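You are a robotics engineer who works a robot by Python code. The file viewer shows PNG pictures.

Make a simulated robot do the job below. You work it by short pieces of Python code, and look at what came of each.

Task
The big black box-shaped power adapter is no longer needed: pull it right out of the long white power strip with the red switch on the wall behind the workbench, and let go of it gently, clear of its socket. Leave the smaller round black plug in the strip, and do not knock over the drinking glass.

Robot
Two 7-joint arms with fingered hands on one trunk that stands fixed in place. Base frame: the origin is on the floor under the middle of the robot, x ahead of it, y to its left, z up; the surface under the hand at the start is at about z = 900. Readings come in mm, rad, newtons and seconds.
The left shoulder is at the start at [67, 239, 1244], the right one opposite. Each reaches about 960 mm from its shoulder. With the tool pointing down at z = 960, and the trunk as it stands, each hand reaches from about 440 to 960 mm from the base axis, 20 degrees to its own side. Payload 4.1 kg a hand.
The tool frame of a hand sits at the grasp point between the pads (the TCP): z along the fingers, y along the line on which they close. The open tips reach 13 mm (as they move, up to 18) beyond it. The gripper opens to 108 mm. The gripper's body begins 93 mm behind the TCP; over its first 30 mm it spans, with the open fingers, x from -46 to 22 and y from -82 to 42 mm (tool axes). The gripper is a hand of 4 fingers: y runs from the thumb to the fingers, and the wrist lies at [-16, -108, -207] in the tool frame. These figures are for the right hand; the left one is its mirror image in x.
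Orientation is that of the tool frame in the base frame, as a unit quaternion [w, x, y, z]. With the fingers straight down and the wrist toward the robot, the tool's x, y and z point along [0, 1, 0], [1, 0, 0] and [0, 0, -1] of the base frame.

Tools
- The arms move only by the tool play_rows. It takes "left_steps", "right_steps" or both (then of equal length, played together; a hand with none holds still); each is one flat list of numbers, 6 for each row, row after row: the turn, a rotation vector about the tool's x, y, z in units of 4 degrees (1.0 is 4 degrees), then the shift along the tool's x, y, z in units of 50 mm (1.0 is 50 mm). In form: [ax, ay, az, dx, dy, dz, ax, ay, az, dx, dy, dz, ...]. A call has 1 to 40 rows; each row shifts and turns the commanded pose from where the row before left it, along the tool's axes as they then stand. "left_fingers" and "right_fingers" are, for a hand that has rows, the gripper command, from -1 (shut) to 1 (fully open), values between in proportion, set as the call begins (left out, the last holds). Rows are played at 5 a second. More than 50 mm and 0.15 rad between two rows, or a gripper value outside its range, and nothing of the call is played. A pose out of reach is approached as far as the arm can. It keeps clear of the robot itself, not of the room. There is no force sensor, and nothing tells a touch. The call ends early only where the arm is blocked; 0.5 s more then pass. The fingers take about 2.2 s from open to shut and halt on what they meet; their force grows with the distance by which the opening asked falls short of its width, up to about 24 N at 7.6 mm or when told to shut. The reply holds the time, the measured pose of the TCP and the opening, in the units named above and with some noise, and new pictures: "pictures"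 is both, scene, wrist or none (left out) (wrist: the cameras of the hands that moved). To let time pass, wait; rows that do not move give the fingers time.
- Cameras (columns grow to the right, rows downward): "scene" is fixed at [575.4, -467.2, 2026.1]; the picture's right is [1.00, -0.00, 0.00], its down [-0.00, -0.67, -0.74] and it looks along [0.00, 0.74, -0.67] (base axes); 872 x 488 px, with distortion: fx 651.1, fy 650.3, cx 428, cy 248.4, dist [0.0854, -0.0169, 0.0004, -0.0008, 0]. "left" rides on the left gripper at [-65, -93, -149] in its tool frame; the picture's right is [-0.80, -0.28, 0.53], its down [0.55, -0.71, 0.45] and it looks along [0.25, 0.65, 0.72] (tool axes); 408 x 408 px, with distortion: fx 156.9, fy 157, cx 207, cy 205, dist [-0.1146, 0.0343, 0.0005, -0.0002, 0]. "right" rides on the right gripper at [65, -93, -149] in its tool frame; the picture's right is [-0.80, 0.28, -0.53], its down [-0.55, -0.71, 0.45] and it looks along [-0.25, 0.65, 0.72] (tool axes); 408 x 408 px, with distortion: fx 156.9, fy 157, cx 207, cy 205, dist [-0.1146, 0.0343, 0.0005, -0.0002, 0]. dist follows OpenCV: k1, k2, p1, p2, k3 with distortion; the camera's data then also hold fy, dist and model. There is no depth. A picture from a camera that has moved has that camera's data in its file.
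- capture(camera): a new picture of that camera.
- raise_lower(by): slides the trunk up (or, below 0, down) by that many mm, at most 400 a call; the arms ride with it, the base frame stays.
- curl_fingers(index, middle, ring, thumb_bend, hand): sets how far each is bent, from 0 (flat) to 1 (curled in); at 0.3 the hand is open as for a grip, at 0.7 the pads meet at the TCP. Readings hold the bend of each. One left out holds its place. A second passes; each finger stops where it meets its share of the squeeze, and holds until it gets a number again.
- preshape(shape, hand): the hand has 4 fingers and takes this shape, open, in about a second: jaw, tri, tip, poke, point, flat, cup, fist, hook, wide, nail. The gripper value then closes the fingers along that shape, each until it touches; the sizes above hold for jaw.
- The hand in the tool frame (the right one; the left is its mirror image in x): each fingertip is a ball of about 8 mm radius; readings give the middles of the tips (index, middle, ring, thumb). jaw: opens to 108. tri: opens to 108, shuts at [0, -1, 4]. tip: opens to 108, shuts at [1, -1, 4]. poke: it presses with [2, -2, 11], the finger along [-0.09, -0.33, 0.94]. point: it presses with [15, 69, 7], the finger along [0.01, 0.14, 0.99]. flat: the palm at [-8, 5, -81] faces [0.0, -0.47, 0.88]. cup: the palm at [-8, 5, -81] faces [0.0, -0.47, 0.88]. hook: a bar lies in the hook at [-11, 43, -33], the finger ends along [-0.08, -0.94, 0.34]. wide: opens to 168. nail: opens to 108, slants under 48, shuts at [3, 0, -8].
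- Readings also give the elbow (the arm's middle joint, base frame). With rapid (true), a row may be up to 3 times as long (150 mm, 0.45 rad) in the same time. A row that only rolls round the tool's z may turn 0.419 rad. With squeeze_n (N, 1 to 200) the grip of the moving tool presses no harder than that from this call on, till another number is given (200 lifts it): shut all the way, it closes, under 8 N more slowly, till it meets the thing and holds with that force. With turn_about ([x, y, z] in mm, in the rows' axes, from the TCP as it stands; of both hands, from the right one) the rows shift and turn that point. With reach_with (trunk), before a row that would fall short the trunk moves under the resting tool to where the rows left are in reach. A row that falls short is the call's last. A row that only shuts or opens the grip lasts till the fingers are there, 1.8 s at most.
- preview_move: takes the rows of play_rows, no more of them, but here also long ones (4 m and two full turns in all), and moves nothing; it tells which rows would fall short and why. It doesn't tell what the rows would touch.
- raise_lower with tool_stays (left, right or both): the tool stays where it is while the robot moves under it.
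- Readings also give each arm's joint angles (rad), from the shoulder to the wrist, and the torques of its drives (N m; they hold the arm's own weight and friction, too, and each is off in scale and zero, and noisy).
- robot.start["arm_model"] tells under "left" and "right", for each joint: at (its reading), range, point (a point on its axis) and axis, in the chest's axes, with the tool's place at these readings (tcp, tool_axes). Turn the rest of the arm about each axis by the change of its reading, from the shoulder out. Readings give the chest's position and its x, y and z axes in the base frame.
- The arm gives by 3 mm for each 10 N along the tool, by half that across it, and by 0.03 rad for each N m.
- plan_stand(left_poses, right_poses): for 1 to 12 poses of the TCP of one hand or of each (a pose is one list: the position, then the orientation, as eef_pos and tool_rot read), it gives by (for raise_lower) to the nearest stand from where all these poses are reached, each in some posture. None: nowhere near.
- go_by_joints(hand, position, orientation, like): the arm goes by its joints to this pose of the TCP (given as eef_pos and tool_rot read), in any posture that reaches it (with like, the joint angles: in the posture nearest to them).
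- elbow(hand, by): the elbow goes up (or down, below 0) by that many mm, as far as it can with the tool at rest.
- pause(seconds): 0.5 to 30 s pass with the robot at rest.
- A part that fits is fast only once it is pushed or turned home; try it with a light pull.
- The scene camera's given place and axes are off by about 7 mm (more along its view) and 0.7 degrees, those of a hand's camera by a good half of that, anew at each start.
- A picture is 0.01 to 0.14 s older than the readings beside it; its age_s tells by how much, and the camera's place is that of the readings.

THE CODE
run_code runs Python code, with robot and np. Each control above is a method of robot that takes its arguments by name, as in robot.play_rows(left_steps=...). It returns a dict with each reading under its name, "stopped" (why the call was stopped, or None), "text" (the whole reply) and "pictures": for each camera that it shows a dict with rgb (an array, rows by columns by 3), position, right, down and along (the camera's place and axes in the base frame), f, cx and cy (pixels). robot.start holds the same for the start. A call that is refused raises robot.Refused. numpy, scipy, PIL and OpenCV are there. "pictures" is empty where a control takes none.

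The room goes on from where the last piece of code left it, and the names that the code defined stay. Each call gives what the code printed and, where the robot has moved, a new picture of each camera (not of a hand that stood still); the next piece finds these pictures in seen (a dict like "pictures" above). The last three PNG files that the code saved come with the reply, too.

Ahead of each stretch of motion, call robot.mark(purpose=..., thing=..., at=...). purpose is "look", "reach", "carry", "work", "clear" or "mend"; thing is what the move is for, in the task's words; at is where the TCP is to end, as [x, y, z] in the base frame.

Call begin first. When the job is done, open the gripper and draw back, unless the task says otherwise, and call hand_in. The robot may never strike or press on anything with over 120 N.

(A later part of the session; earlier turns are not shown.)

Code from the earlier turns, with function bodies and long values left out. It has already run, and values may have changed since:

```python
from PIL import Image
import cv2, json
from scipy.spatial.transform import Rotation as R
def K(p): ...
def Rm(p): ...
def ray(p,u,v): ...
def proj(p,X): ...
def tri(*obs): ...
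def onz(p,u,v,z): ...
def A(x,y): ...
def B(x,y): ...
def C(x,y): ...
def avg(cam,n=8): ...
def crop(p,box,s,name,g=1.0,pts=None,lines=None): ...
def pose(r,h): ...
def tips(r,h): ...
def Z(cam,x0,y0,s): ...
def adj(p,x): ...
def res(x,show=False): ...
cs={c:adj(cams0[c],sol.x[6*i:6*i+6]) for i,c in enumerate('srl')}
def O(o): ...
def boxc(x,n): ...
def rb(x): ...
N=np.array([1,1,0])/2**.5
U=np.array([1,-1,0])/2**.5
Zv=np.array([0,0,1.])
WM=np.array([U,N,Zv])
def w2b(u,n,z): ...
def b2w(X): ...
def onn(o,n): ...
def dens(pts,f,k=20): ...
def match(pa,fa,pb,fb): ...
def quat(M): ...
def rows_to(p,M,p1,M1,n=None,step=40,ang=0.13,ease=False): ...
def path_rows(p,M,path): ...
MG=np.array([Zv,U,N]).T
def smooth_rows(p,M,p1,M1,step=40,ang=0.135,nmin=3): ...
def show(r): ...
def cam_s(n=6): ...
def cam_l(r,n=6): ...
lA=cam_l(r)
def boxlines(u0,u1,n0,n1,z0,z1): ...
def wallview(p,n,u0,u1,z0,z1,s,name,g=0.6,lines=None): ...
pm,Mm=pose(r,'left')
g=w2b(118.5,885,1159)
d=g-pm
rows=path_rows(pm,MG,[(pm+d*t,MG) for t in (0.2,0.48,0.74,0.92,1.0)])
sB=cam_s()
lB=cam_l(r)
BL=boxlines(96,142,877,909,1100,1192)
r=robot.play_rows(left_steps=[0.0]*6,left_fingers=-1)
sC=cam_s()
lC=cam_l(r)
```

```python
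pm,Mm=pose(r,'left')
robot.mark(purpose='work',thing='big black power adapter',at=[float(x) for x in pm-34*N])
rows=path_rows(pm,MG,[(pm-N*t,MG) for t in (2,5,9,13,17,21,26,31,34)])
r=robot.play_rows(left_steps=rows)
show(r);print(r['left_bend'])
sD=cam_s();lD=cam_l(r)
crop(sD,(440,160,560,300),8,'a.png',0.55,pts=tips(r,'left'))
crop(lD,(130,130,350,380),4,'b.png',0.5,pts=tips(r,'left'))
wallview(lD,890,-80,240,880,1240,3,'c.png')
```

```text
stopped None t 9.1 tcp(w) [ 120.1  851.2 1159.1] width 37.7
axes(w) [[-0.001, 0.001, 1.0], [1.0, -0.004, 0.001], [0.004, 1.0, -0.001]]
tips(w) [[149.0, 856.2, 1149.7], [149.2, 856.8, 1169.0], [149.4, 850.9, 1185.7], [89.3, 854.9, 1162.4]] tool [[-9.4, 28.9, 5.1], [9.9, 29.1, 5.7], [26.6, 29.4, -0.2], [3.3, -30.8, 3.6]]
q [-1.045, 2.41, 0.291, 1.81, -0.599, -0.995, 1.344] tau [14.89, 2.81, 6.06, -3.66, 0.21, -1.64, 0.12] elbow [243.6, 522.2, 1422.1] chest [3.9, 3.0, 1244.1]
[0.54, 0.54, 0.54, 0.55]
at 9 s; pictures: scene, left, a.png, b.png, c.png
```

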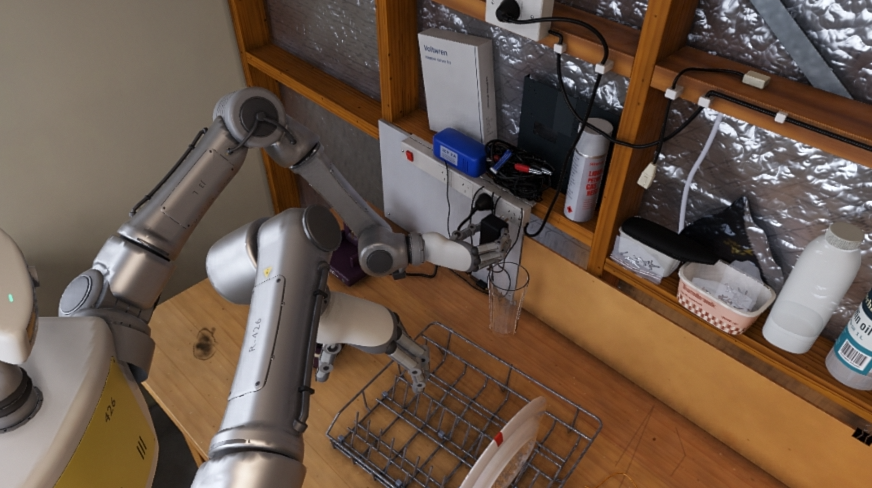

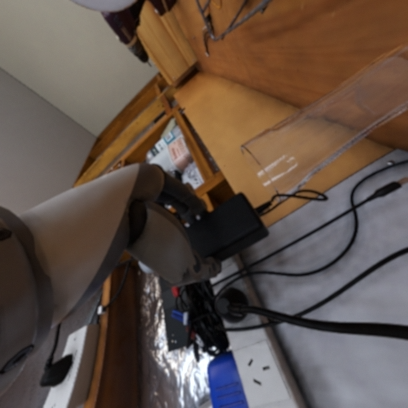

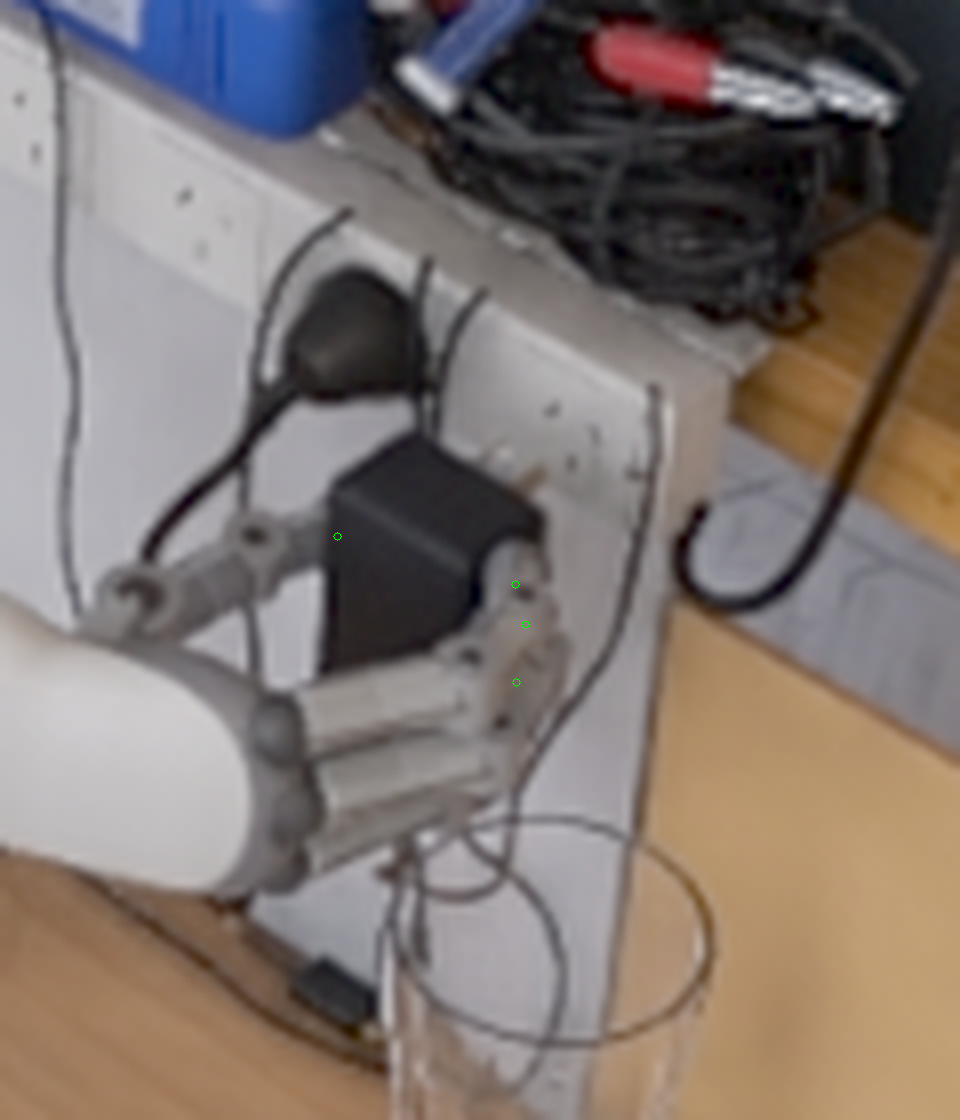

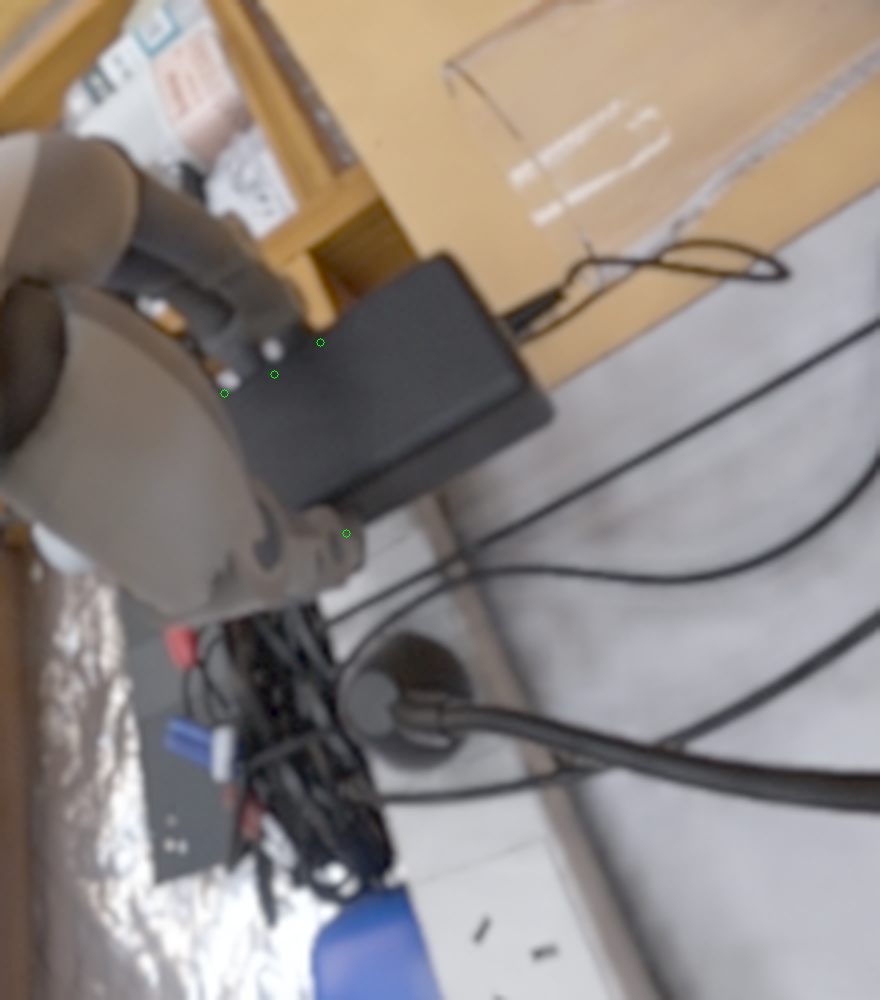

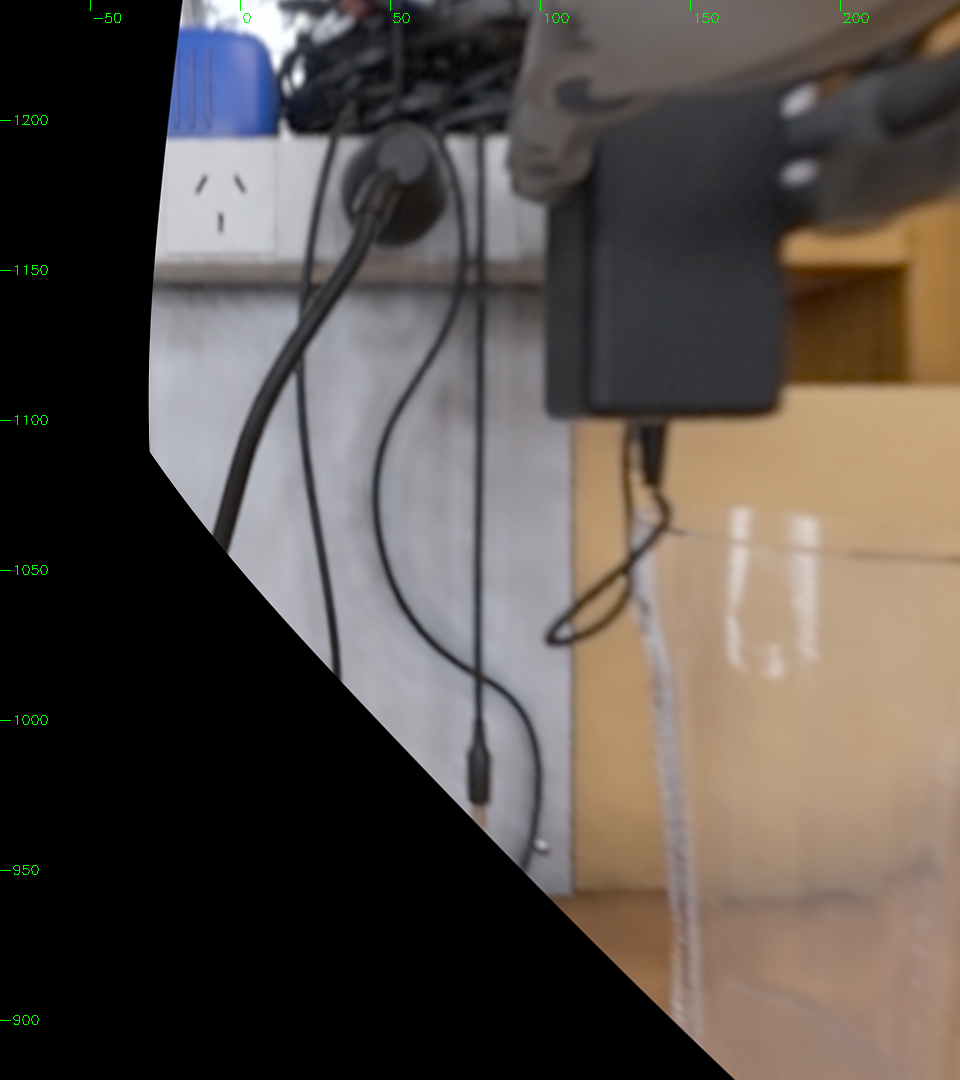

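```python
def trw(*o):
    X,e=tri(*o);return b2w(X),e
def ZZ(p,x0,y0,s): return lambda x,y:(p,x0+(x+.5)/s-.5,y0+(y+.5)/s-.5)
def WV(p,n,u0=-80,z1=1240,s=3): return lambda x,y:(p,*proj(p,w2b(u0+x/s,n,z1-y/s))[0])
def match2(pa,fa,pb,fb):
    Bs=dens(pb,fb);out=[]
    for a in pa:
        c=[tri(fa(*a),o) for o in Bs]
        i=int(np.argmin([x[1][0] for x in c]));out.append(b2w(c[i][0]));print(a,out[-1],c[i][1])
    return out
fa=WV(lA,900);fs=WV(cs['s'],900)
print('start cord')
a=match2([(605,478),(622,505)],fa,[(578,490),(590,525),(585,560),(553,600)],fs)
a+=[trw(fa(533,620),fs(553,600))[0]];print(trw(fa(533,620),fs(553,600)))
a+=match2([(570,620),(605,603),(625,570),(630,500),(637,425)],fa,[(553,600),(600,590),(640,577),(662,555),(665,500),(662,440),(685,370),(705,300),(700,200),(688,60)],fs)
print('thick');th=match2([(370,215),(340,275),(300,335),(260,410),(230,500),(200,595)],fa,[(350,255),(310,320),(260,400),(210,490),(190,560),(175,640),(130,720),(70,790),(20,860)],fs)
for nm,q1,q2 in [('slotL',(192,172),(220,133)),('earth',(212,212),(240,180)),('screw',(556,883),(678,822))]: print(nm,trw(fa(*q1),fs(*q2)))
a=np.array(a+[[143,906,1122],[148,905,1165],[141,911,1207]]);print(a,np.linalg.norm(np.diff(a,axis=0),axis=1).sum())
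# pins in the tool frame
fD=ZZ(sD,440,160,8)
def onu(o,u):
    a_,d=ray(*o);return b2w(a_+d*(u-a_@U)/(d@U))
print('pin tip',onu(fD(543,468),127),'back top right',onu(fD(543,512),142.5),'front top right',onu(fD(462,562),142.5),'socket',onu(fD(595,435),126))
crop(sD,(470,195,530,255),16,'a.png',0.7)
```

```text
start cord
(605, 478) [ 118.9  893.1 1081. ] [0.0, 0.0]
(622, 505) [ 123.2  890.3 1072.6] [0.1, 0.1]
(array([  99.4,  906.5, 1031.9]), [0.2, 0.2])
(570, 620) [ 114.1  911.7 1030.4] [0.0, 0.0]
(605, 603) [ 124.8  908.  1037.2] [0.0, 0.0]
(625, 570) [ 125.7  893.8 1051.1] [0.0, 0.0]
(630, 500) [ 134.2  909.6 1072.5] [0.1, 0.1]
(637, 425) [ 138.   913.  1098.8] [0.1, 0.1]
thick
(370, 215) [  43.4  890.8 1164.9] [0.8, 0.8]
(340, 275) [  33.   886.5 1145.1] [0.0, 0.0]
(300, 335) [  19.7  905.7 1129.3] [0.0, 0.0]
(260, 410) [   8.1  885.  1102.6] [0.0, 0.0]
(230, 500) [-9.0000e-01  8.8270e+02  1.0747e+03] [0.0, 0.0]
(200, 595) [ -11.6  890.  1043.9] [0.1, 0.1]
slotL (array([ -16.8,  909.9, 1185.9]), [1.2, 1.2])
earth (array([  -9.3,  908.6, 1171.4]), [1.6, 1.6])
screw (array([119.1, 938.3, 919.8]), [1.9, 1.9])
[[ 118.9  893.1 1081. ]
 [ 123.2  890.3 1072.6]
 [  99.4  906.5 1031.9]
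 [ 114.1  911.7 1030.4]
 [ 124.8  908.  1037.2]
 [ 125.7  893.8 1051.1]
 [ 134.2  909.6 1072.5]
 [ 138.   913.  1098.8]
 [ 143.   906.  1122. ]
 [ 148.   905.  1165. ]
 [ 141.   911.  1207. ]] 274.219672998842
pin tip [ 127.   887.7 1187.9] back top right [ 142.5  868.4 1194.3] front top right [ 142.5  837.7 1196.8] socket [ 126.   909.4 1185.3]
at 9 s; pictures: a.png
```

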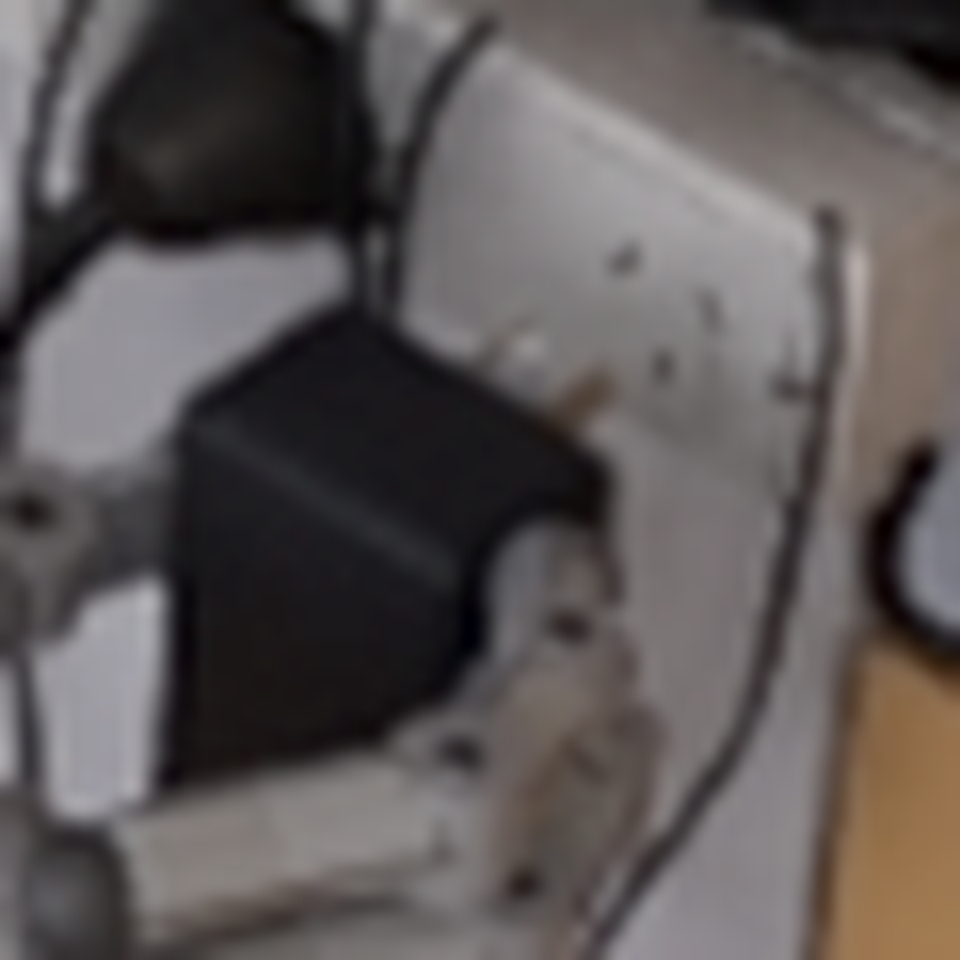

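```python
Aw=np.array([141,911,1207.]);Ab=w2b(*Aw)
Ptool=np.array([-78,0,7.]);PIN=np.array([26,0,40.])
def final(theta,hd,az=35,lift=0):
    th_=np.radians(theta);a=np.radians(az)
    h=-(np.cos(a)*U+np.sin(a)*N)
    x=h*np.cos(th_)-Zv*np.sin(th_); z=-Zv*np.cos(th_)-h*np.sin(th_); y=np.cross(z,x)
    M=np.array([x,y,z]).T
    P_=Ab+h*hd; p=P_-M@Ptool; p[2]=900+lift-(M@PIN)[2]
    return p,M
# sphere model of hand and adapter in the tool frame
SP={'ad':[((x,y,z),2) for x in np.linspace(-59,33,6) for y in (-23,0,23) for z in (-9,23)]+[(tuple(Ptool),4),(tuple(PIN),3)],
'fing':[((x,y,z),11) for x in (-9,10,28) for y,z in ((30,4),(42,-12),(48,-38),(38,-62),(28,-88))],
'thumb':[((3,-31,4),10),((5,-42,-14),12),((8,-50,-45),14),((10,-45,-75),24)],
'palm':[((12,-10,-108),42),((12,-45,-120),42),((14,-70,-160),42),((16,-108,-207),52)],
'cam':[((-65,-93,-149),25)]}
thick=np.array([[50,880,1178],[33,883,1145],[8,885,1102],[-12,890,1044],[-24,890,1016],[-56,897,981],[-68,892,958],[-67,886,924],[-63,875,903],[-110,842,903]],float)
thick=np.vstack([np.linspace(a,b_,8) for a,b_ in zip(thick[:-1],thick[1:])])
def clear(p,M):
    best={}
    for k,L in SP.items():
        for c,rad in L:
            w=(p+M@np.array(c))@WM.T
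            rr=np.hypot(w[0]-161,w[1]-866)-(30+10*np.clip((w[2]-900)/164,0,1))
            d={'glass':np.hypot(max(rr,0),max(w[2]-1066,0))-rad,'thick':np.linalg.norm(thick-w,axis=1).min()-rad-4,
               'rack':np.linalg.norm([max(72-w[0],0),max(w[1]-(735+max(w[0]-80,0)*.15),0),max(w[2]-963,0)])-rad,'wall':898-w[1]-rad,'bench':w[2]-900-rad}
            for o,v in d.items():
                if o not in best or v<best[o][0]: best[o]=(round(float(v)),k)
    return best,round(float(np.linalg.norm(p+M@Ptool-Ab)))
pm,Mm=pose(r,'left')
pF,MF=final(18,88,35,lift=25)
rv=R.from_matrix(MG.T@MF).as_rotvec();print(np.linalg.norm(rv),b2w(pF))
ctrl=[pm,w2b(45,800,1175),w2b(20,800,1090),pF]
def bez(c,t):
    c=[np.array(x) for x in c]
    while len(c)>1: c=[a+(b_-a)*t for a,b_ in zip(c[:-1],c[1:])]
    return c[0]
n=24
w=np.r_[0.4,0.75,np.ones(n-5),0.8,0.55,0.3];ts=np.cumsum(w)/w.sum()
def rf(t):
    s=np.minimum(1,np.array([t/0.06,1,(1-t)/0.1]))
    return t
path=[(bez(ctrl,t),MG@R.from_rotvec(rv*t).as_matrix()) for t in ts]
for t,(p,M) in zip(ts,path): print(round(t,2),b2w(p),b2w(p+M@Ptool),clear(p,M))
rows=path_rows(pm,MG,path)
print(np.abs(np.linalg.norm(np.reshape(rows,(-1,6))[:,:3],axis=1)).max()*np.radians(4))
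print(robot.preview_move(left_steps=rows+rows_to(pF,MF,pF-25*Zv,MF))['text'])
```

```text
2.591879240106937 [  6.4 816.7 971.1]
0.02 [ 116.   848.4 1159.9] [ 118.6  854.  1081.8] ({'glass': (12, 'ad'), 'thick': (34, 'thumb'), 'rack': (113, 'cam'), 'wall': (6, 'ad'), 'bench': (169, 'cam')}, 139)
0.05 [ 108.6  843.5 1160.8] [ 116.2  846.7 1082.9] ({'glass': (15, 'ad'), 'thick': (30, 'ad'), 'rack': (113, 'cam'), 'wall': (10, 'ad'), 'bench': (170, 'cam')}, 142)
0.1 [  99.3  837.5 1160.9] [ 113.6  837.8 1083.9] ({'glass': (19, 'ad'), 'thick': (22, 'ad'), 'rack': (113, 'cam'), 'wall': (16, 'ad'), 'bench': (172, 'cam')}, 146)
0.14 [  90.5  832.1 1159.9] [ 111.7  830.  1084.5] ({'glass': (24, 'ad'), 'thick': (20, 'ad'), 'rack': (113, 'cam'), 'wall': (21, 'ad'), 'bench': (174, 'cam')}, 150)
0.19 [  82.4  827.3 1157.7] [ 110.3  823.3 1084.6] ({'glass': (28, 'ad'), 'thick': (12, 'ad'), 'rack': (115, 'cam'), 'wall': (26, 'ad'), 'bench': (177, 'cam')}, 154)
0.24 [  74.7  823.  1154.4] [ 109.3  817.8 1084.3] ({'glass': (32, 'ad'), 'thick': (12, 'ad'), 'rack': (118, 'cam'), 'wall': (31, 'ad'), 'bench': (180, 'ad')}, 157)
0.28 [  67.6  819.3 1150. ] [ 108.6  813.4 1083.5] ({'glass': (34, 'ad'), 'thick': (16, 'ad'), 'rack': (121, 'cam'), 'wall': (36, 'ad'), 'bench': (180, 'ad')}, 161)
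0.33 [  61.   816.1 1144.5] [ 108.1  810.  1082.3] ({'glass': (36, 'ad'), 'thick': (22, 'ad'), 'rack': (126, 'cam'), 'wall': (41, 'ad'), 'bench': (177, 'ad')}, 164)
0.37 [  54.8  813.4 1138.1] [ 107.7  807.8 1080.6] ({'glass': (38, 'ad'), 'thick': (26, 'ad'), 'rack': (130, 'cam'), 'wall': (45, 'ad'), 'bench': (172, 'ad')}, 167)
0.42 [  49.1  811.2 1130.7] [ 107.2  806.6 1078.3] ({'glass': (38, 'ad'), 'thick': (29, 'fing'), 'rack': (126, 'ad'), 'wall': (48, 'ad'), 'bench': (167, 'ad')}, 169)
0.47 [  43.9  809.5 1122.4] [ 106.5  806.5 1075.6] ({'glass': (37, 'ad'), 'thick': (31, 'fing'), 'rack': (120, 'ad'), 'wall': (51, 'fing'), 'bench': (161, 'ad')}, 171)
0.51 [  39.   808.2 1113.3] [ 105.7  807.3 1072.2] ({'glass': (37, 'ad'), 'thick': (33, 'fing'), 'rack': (114, 'ad'), 'wall': (52, 'fing'), 'bench': (155, 'ad')}, 174)
0.56 [  34.5  807.3 1103.3] [ 104.5  809.1 1068.3] ({'glass': (36, 'ad'), 'thick': (35, 'fing'), 'rack': (108, 'ad'), 'wall': (53, 'fing'), 'bench': (149, 'ad')}, 176)
0.6 [  30.4  806.9 1092.4] [ 103.   811.8 1063.6] ({'glass': (35, 'ad'), 'thick': (34, 'fing'), 'rack': (103, 'ad'), 'wall': (52, 'fing'), 'bench': (142, 'ad')}, 178)
0.65 [  26.6  806.8 1080.8] [ 101.1  815.3 1058.3] ({'glass': (35, 'ad'), 'thick': (33, 'fing'), 'rack': (98, 'ad'), 'wall': (50, 'fing'), 'bench': (135, 'ad')}, 181)
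0.69 [  23.1  807.1 1068.5] [  98.7  819.5 1052.1] ({'glass': (34, 'ad'), 'thick': (33, 'fing'), 'rack': (94, 'ad'), 'wall': (47, 'fing'), 'bench': (128, 'ad')}, 185)
0.74 [  19.9  807.7 1055.5] [  95.7  824.4 1045.2] ({'glass': (35, 'ad'), 'thick': (33, 'fing'), 'rack': (90, 'ad'), 'wall': (45, 'fing'), 'bench': (118, 'ad')}, 189)
0.79 [  17.   808.6 1041.9] [  92.3  829.8 1037.4] ({'glass': (35, 'ad'), 'thick': (31, 'fing'), 'rack': (84, 'thumb'), 'wall': (43, 'fing'), 'bench': (101, 'ad')}, 194)
0.83 [  14.4  809.9 1027.6] [  88.3  835.8 1028.6] ({'glass': (37, 'ad'), 'thick': (28, 'fing'), 'rack': (75, 'thumb'), 'wall': (40, 'ad'), 'bench': (84, 'ad')}, 201)
0.88 [  11.9  811.4 1012.8] [  83.7  842.2 1019. ] ({'glass': (40, 'ad'), 'thick': (26, 'fing'), 'rack': (68, 'thumb'), 'wall': (36, 'ad'), 'bench': (67, 'ad')}, 208)
0.92 [  9.7 813.2 997.5] [  78.5  848.9 1008.3] ({'glass': (44, 'ad'), 'thick': (25, 'fing'), 'rack': (61, 'thumb'), 'wall': (32, 'ad'), 'bench': (50, 'ad')}, 217)
0.96 [  8.  814.9 984.8] [ 74.  854.5 999.1] ({'glass': (48, 'ad'), 'thick': (23, 'fing'), 'rack': (58, 'thumb'), 'wall': (28, 'ad'), 'bench': (36, 'ad')}, 226)
0.99 [  6.9 816.1 976. ] [ 70.8 858.4 992.3] ({'glass': (51, 'ad'), 'thick': (22, 'fing'), 'rack': (56, 'thumb'), 'wall': (26, 'ad'), 'bench': (27, 'ad')}, 232)
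1.0 [  6.4 816.7 971.1] [ 68.9 860.5 988.5] ({'glass': (53, 'ad'), 'thick': (21, 'fing'), 'rack': (56, 'thumb'), 'wall': (24, 'ad'), 'bench': (22, 'ad')}, 236)
0.11889354312417177
every row is in reach
left fingertips at the last pose, as now bent (base frame): [[597.0, 600.0, 944.0], [579.0, 604.0, 939.0], [562.0, 608.0, 938.0], [574.0, 543.0, 943.0]]
at 9 s; pictures: scene
```

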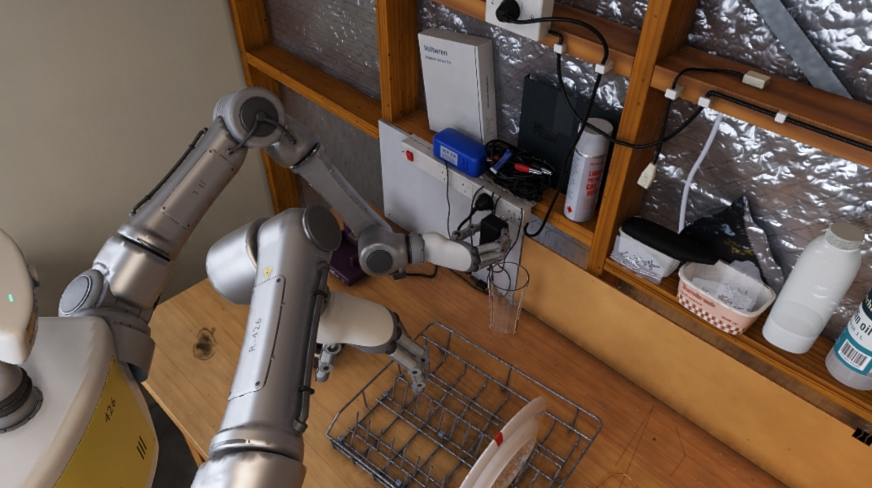

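```python
ctrl=[pm,w2b(25,785,1172),w2b(-15,795,1090),pF]
path=[(bez(ctrl,t),MG@R.from_rotvec(rv*t).as_matrix()) for t in ts]
cl=[clear(p,M) for p,M in path]
print({k:min(c[0][k][0] for c in cl[2:]) for k in cl[0][0]},max(c[1] for c in cl))
print([b2w(p+M@Ptool).tolist() for p,M in path[::3]])
rows=path_rows(pm,MG,path)
pv=robot.preview_move(left_steps=rows)['text'];print(pv)
if 'every row is in reach' in pv and min(c[0]['thick'][0] for c in cl)>=12 and min(c[0]['rack'][0] for c in cl)>30:
    robot.mark(purpose='carry',thing='big black power adapter',at=[float(x) for x in pF])
    r=robot.play_rows(left_steps=rows)
    show(r);print(r['left_bend'])
    sE=cam_s();lE=cam_l(r)
    p_,M_=pose(r,'left')
    crop(sE,(380,170,560,370),5,'a.png',0.6,pts=np.vstack([tips(r,'left'),p_+M_@Ptool,p_+M_@PIN]),lines=[[Ab,p_+M_@Ptool]])
    crop(lE,(100,60,408,368),3,'b.png',0.6,pts=np.vstack([p_+M_@Ptool]))
```

```text
{'glass': 24, 'thick': 12, 'rack': 56, 'wall': 20, 'bench': 22} 236
[[117.5, 853.2, 1081.6], [103.5, 825.0, 1083.6], [93.9, 806.0, 1082.2], [87.9, 798.7, 1077.1], [83.6, 802.1, 1067.3], [79.3, 814.4, 1051.5], [74.7, 833.0, 1028.4], [70.2, 853.9, 999.1]]
every row is in reach
left fingertips at the last pose, as now bent (base frame): [[597.0, 600.0, 969.0], [579.0, 603.0, 963.0], [561.0, 607.0, 963.0], [574.0, 543.0, 967.0]]
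stopped None t 14.4 tcp(w) [  6.4 817.5 971.1] width 37.7
axes(w) [[-0.779, -0.546, -0.31], [-0.573, 0.819, -0.003], [0.255, 0.175, -0.951]]
tips(w) [[-1.5, 847.2, 969.1], [-16.5, 836.9, 962.5], [-31.2, 827.0, 963.0], [22.4, 791.1, 966.7]] tool [[-9.4, 28.9, 5.1], [9.9, 29.1, 5.7], [26.6, 29.4, -0.2], [3.3, -30.8, 3.6]]
q [-1.147, 2.374, 0.41, 1.936, 0.822, -0.846, 2.812] tau [14.03, 2.74, 6.36, -2.19, -0.97, -0.76, 0.07] elbow [241.3, 534.9, 1402.3] chest [4.2, 2.3, 1242.3]
[0.54, 0.54, 0.54, 0.55]
at 15 s; pictures: scene, left, a.png, b.png
```

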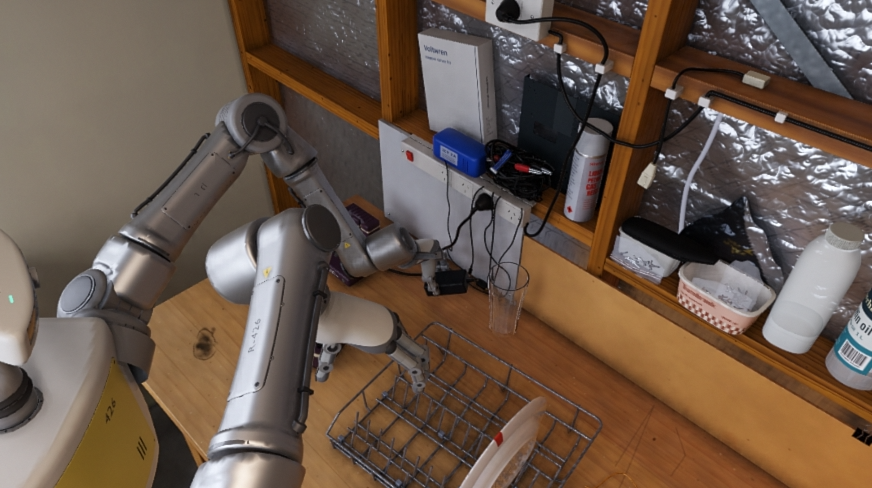

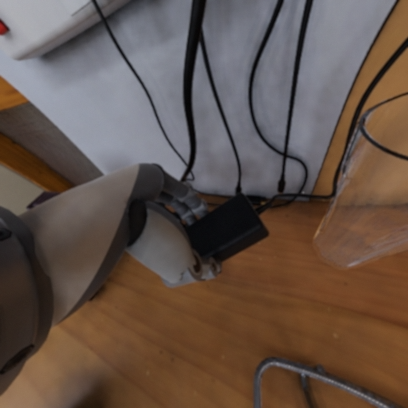

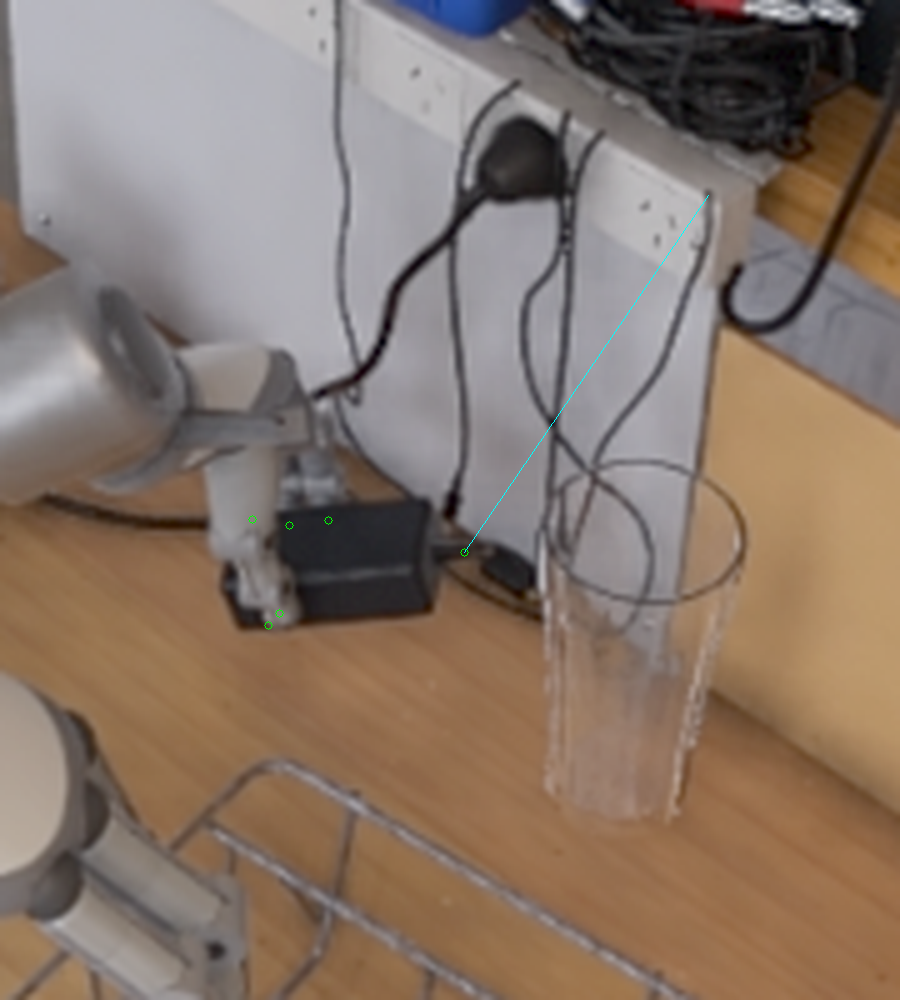

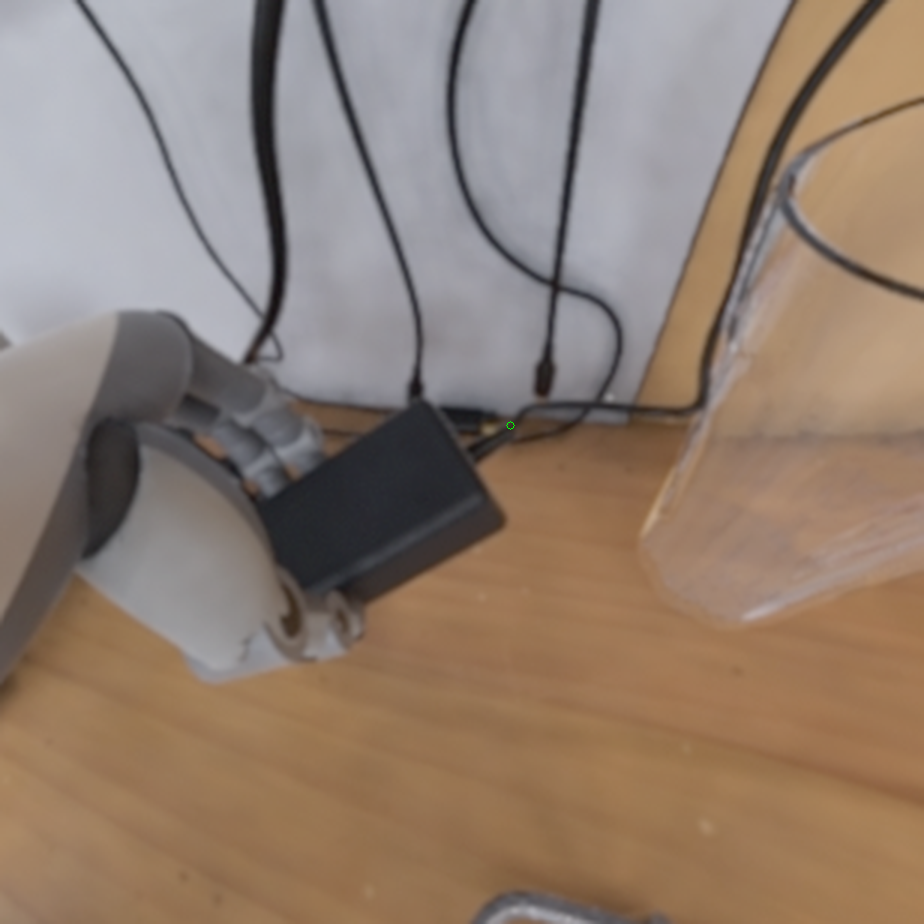

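```python
fs=ZZ(sE,380,170,5);fl=ZZ(lE,100,60,3)
sp=[(465,552),(490,547),(530,552),(565,557),(572,545),(580,520),(597,460),(612,425),(660,365),(690,280),(708,230),(710,195)]
cc=match2([(510,425),(530,408),(620,408),(695,408),(705,385),(710,345),(735,290),(765,180),(800,100),(875,0)],fl,sp,fs)
crop(sE,(455,250,520,310),14,'a.png',0.6)
crop(lE,(230,0,408,230),5,'b.png',0.6)
for q in [(690,280),(708,230)]: print(onn((lambda o:('s',o[1],o[2]))(fs(*q)),903))
print('bench',trw(fs(432,686),fl(482,597)),trw(fs(280,765),fl(505,900)))
```

```text
(510, 425) [ 68.9 861.7 988.4] [0.1, 0.1]
(530, 408) [ 75.2 867.8 991.2] [0.0, 0.0]
(620, 408) [  96.5  841.8 1025.1] [0.1, 0.1]
(695, 408) [ 107.3  829.3 1041.8] [0.0, 0.0]
(705, 385) [ 113.1  842.2 1035.2] [0.0, 0.0]
(710, 345) [ 121.7  868.5 1023.6] [0.0, 0.0]
(735, 290) [ 122.9  872.1 1039.5] [0.1, 0.1]
(765, 180) [ 121.7  880.3 1063.8] [0.3, 0.3]
(800, 100) [ 122.5  884.8 1077.7] [0.2, 0.2]
(875, 0) [ 125.5  887.2 1090.3] [0.1, 0.1]
[ 142.8  903.  1168.4]
[ 148.5  903.  1197.9]
bench (array([ 70.1, 827.9, 922.5]), [10.3, 10.3]) (array([ 83.2, 728.2, 964.5]), [1.2, 1.2])
at 15 s; pictures: a.png, b.png
```

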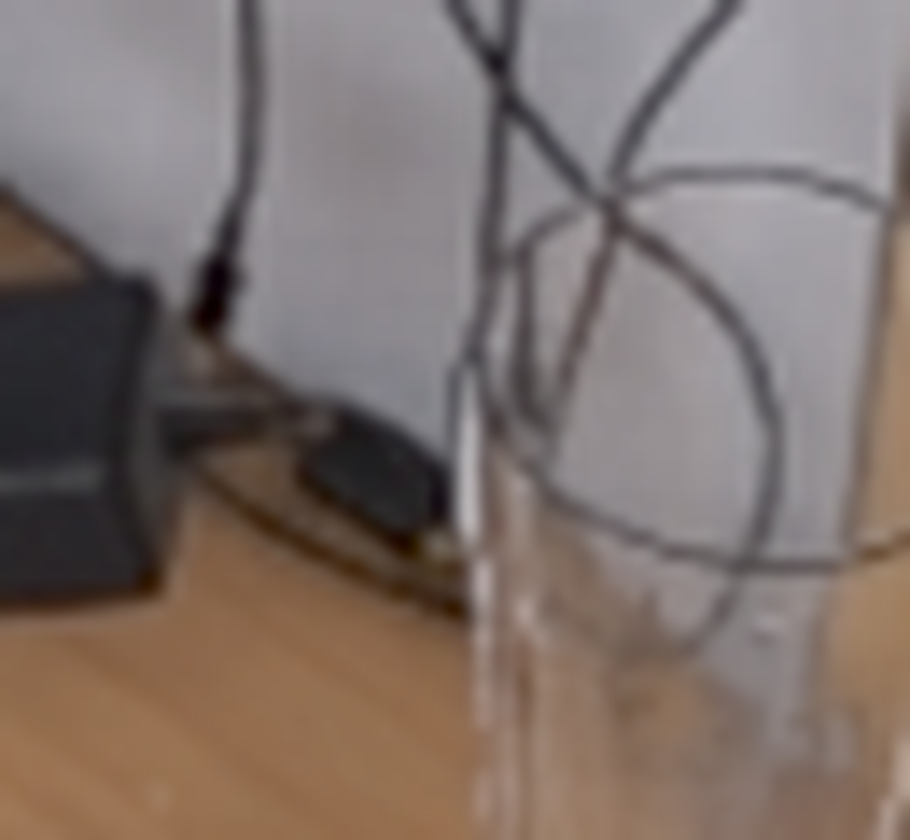

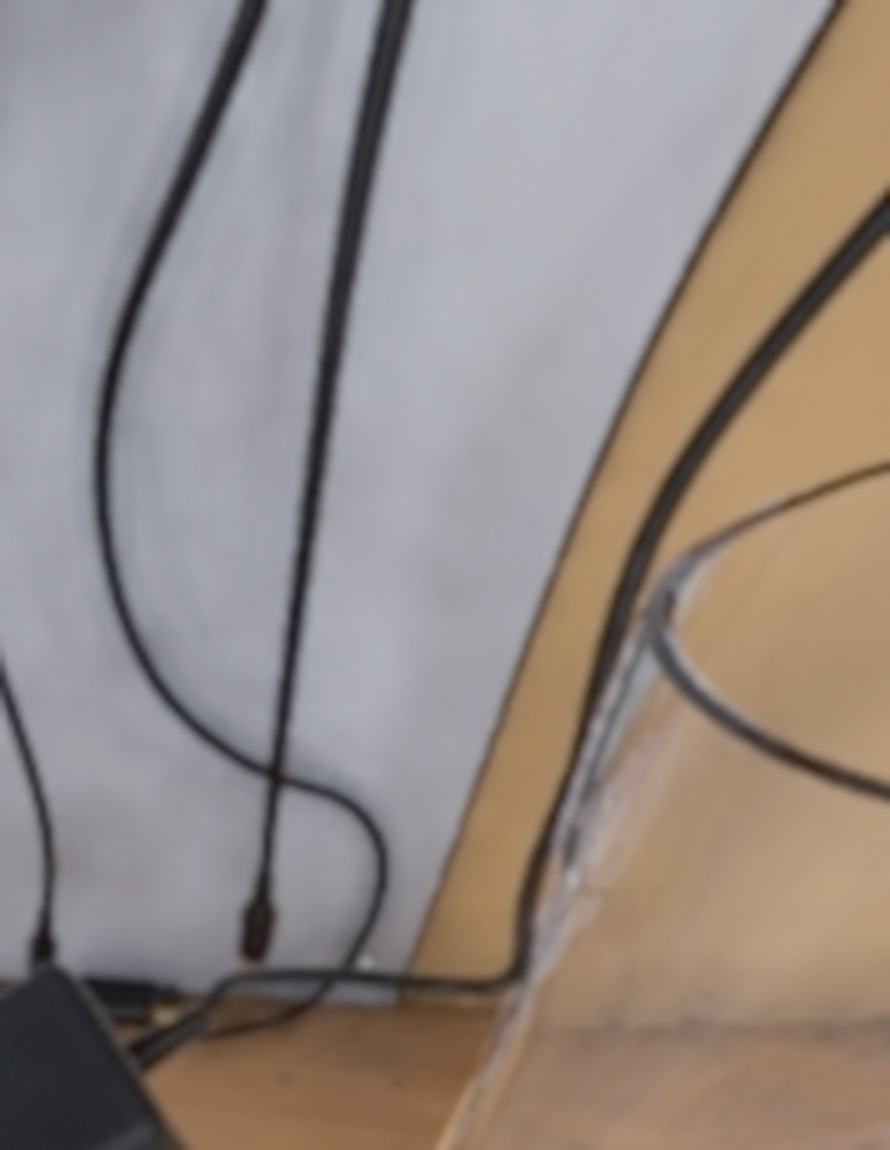

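```python
pm,Mm=pose(r,'left');tau0=np.array(r['left_joint torques'])
robot.mark(purpose='carry',thing='big black power adapter',at=[float(x) for x in pm-24*Zv])
rows=path_rows(pm,MF,[(pm-Zv*t,MF) for t in (4,10,15,19,22,24)])
r=robot.play_rows(left_steps=rows)
show(r);print(r['left_bend'],np.array(r['left_joint torques'])-tau0)
sF=cam_s();lF=cam_l(r)
p_,M_=pose(r,'left')
crop(sF,(400,190,540,330),7,'a.png',0.6,pts=np.vstack([p_+M_@Ptool,p_+M_@PIN]),lines=[[Ab,p_+M_@Ptool]])
crop(lF,(140,0,408,310),4,'b.png',0.6,pts=np.vstack([p_+M_@Ptool,p_+M_@PIN]),lines=[np.linspace(p_+M_@Ptool,Ab,10)[:6]])
```

```text
stopped None t 16.2 tcp(w) [  5.5 817.3 947. ] width 37.7
axes(w) [[-0.78, -0.544, -0.309], [-0.572, 0.82, -0.0], [0.254, 0.177, -0.951]]
tips(w) [[-2.4, 847.0, 945.0], [-17.0, 837.4, 939.2], [-32.1, 826.9, 938.9], [21.5, 790.9, 942.6]] tool [[-9.4, 28.9, 5.1], [9.0, 29.4, 5.3], [26.6, 29.4, -0.2], [3.3, -30.8, 3.6]]
q [-1.157, 2.47, 0.298, 1.908, 0.757, -0.754, 2.96] tau [15.05, 0.8, 4.29, -2.8, -0.59, -0.94, 0.03] elbow [267.2, 514.6, 1404.8] chest [5.0, 2.2, 1242.9]
[0.54, 0.54, 0.54, 0.55] [ 1.02 -1.94 -2.07 -0.61  0.38 -0.18 -0.04]
at 16 s; pictures: scene, left, a.png, b.png
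```

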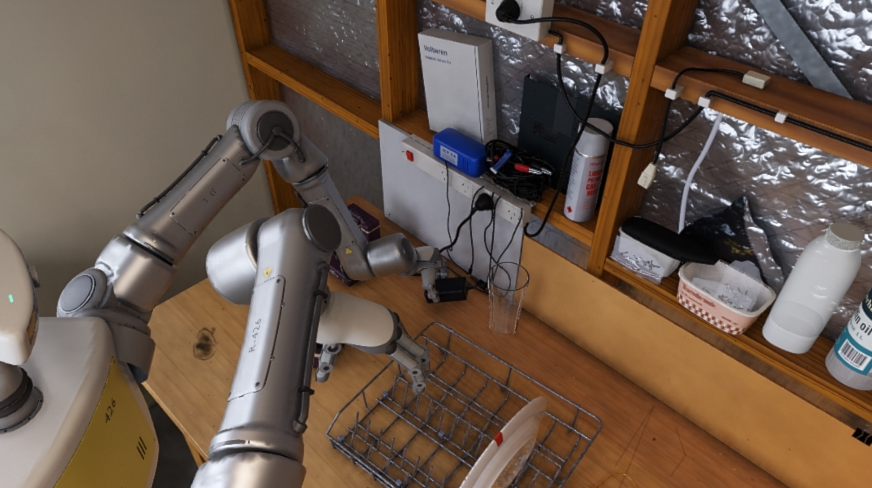

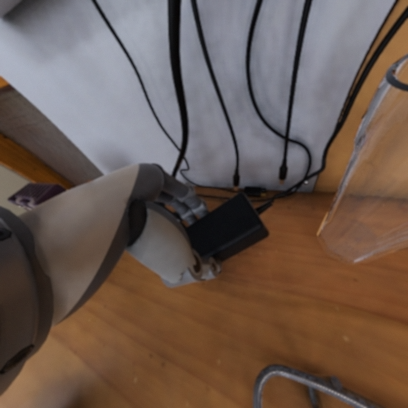

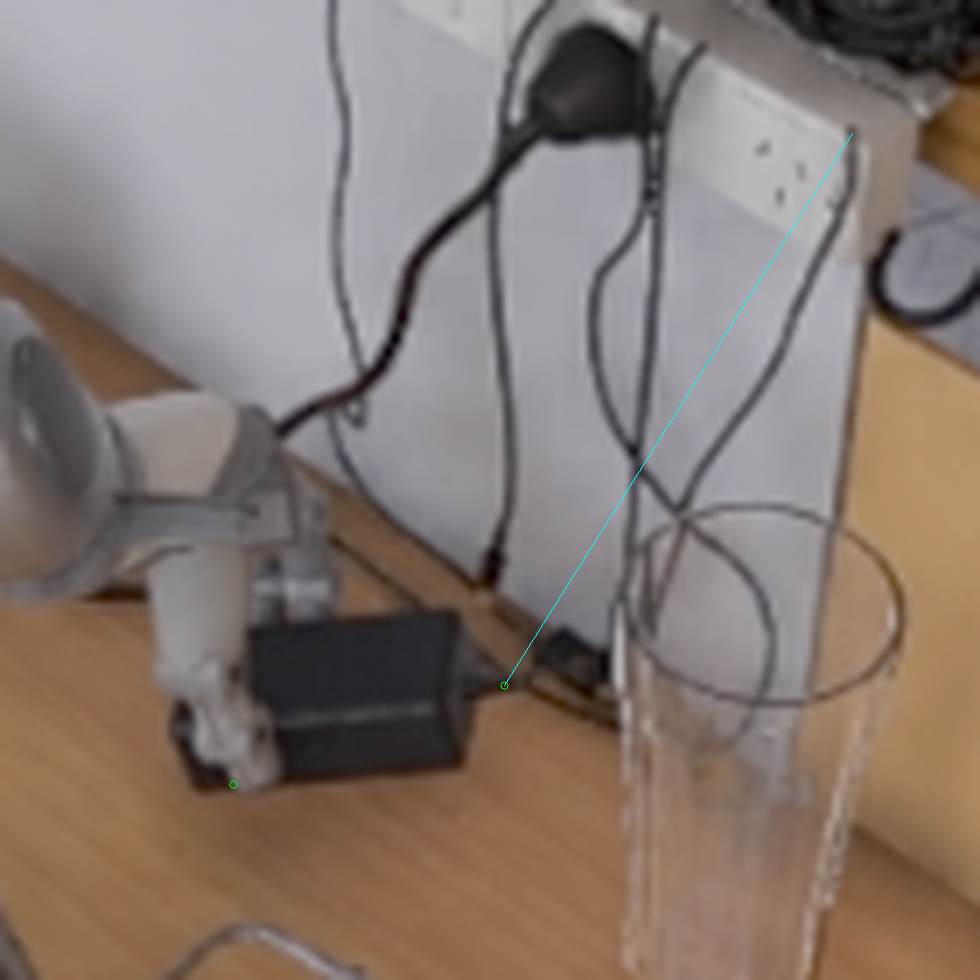

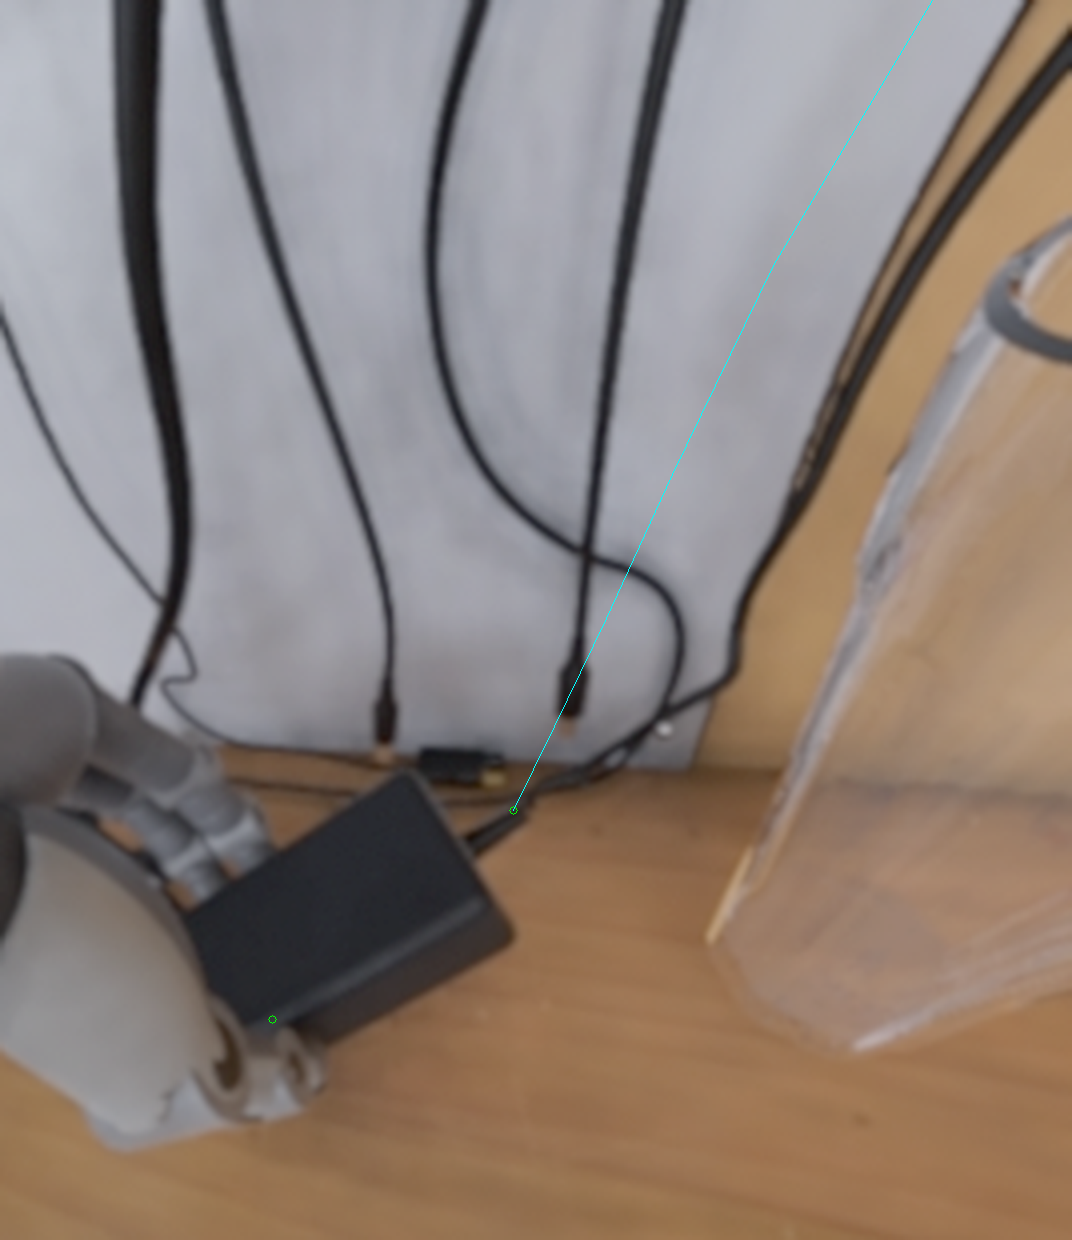

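```python
fF=ZZ(lF,140,0,4);fsF=ZZ(sF,400,190,7);fA=WV(lA,900)
print('panel corner',trw(fF(695,772),fA(588,937)))
print('screw',trw(fF(664,729),fA(556,883)),trw(fF(664,729),fA(556,883),WV(cs['s'],900)(678,822)))
print('gold',trw(fF(492,775),fsF(603,675)))
def topview(p,z,u0=-60,u1=130,n0=730,n1=860,s=2):
    uu,nn=np.meshgrid(np.arange(u0,u1,1/s),np.arange(n1,n0,-1/s))
    X=uu[...,None]*U+nn[...,None]*N+z*Zv
    q=proj(p,X.reshape(-1,3)).reshape(*uu.shape,2).astype(np.float32)
    return cv2.remap(p['rgb'],q[...,0],q[...,1],cv2.INTER_CUBIC)
def hp(im):
    g=np.log(im.astype(np.float32).mean(2)+5);return cv2.GaussianBlur(g,(0,0),2.0)-cv2.GaussianBlur(g,(0,0),10)
for nm,pa,pb,box in [('lF-scene',lF,cs['s'],(20,120,770,810)),('lE-scene',lE,cs['s'],(40,120,770,815)),('lF-lE',lF,lE,(-10,100,700,785)),('lF-lE2',lF,lE,(-120,20,660,760))]:
    out=[]
    for z in range(885,916,2):
        a,b_=hp(topview(pa,z,*box)),hp(topview(pb,z,*box));out.append((z,round(float(np.corrcoef(a.ravel(),b_.ravel())[0,1]),2)))
    print(nm,out)
ims=[topview(p,900,-80,200,700,950,2) for p in (lF,cs['s'],lE,sF)]
im=np.vstack([np.hstack(ims[:2]),np.hstack(ims[2:])]).astype(float)
Image.fromarray(np.clip((im-im.mean((0,1)))*2.2+128,0,255).astype(np.uint8)).save('a.png')
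crop(sF,(415,270,480,315),16,'b.png',0.8,pts=np.vstack([p_+M_@Ptool,p_+M_@PIN]))
```

```text
panel corner (array([129.5, 931. , 905.3]), [1.9, 1.9])
screw (array([116.3, 932.2, 925.5]), [0.4, 0.4]) (array([118.8, 938.5, 919.4]), [0.7, 2.0, 1.9])
gold (array([ 57. , 923.3, 910.6]), [4.2, 4.2])
lF-scene [(885, 0.23), (887, 0.35), (889, 0.37), (891, 0.28), (893, 0.11), (895, -0.09), (897, -0.26), (899, -0.34), (901, -0.29), (903, -0.17), (905, -0.02), (907, 0.1), (909, 0.19), (911, 0.22), (913, 0.16), (915, 0.02)]
lE-scene [(885, 0.21), (887, 0.38), (889, 0.46), (891, 0.41), (893, 0.25), (895, 0.02), (897, -0.21), (899, -0.37), (901, -0.41), (903, -0.31), (905, -0.1), (907, 0.16), (909, 0.41), (911, 0.56), (913, 0.5), (915, 0.21)]
lF-lE [(885, 0.4), (887, 0.41), (889, 0.42), (891, 0.43), (893, 0.45), (895, 0.47), (897, 0.48), (899, 0.5), (901, 0.51), (903, 0.52), (905, 0.52), (907, 0.51), (909, 0.49), (911, 0.44), (913, 0.39), (915, 0.34)]
lF-lE2 [(885, 0.85), (887, 0.84), (889, 0.66), (891, 0.43), (893, 0.32), (895, 0.26), (897, 0.23), (899, 0.21), (901, 0.2), (903, 0.19), (905, 0.18), (907, 0.17), (909, 0.16), (911, 0.16), (913, 0.15), (915, 0.1)]
at 16 s; pictures: a.png, b.png
```

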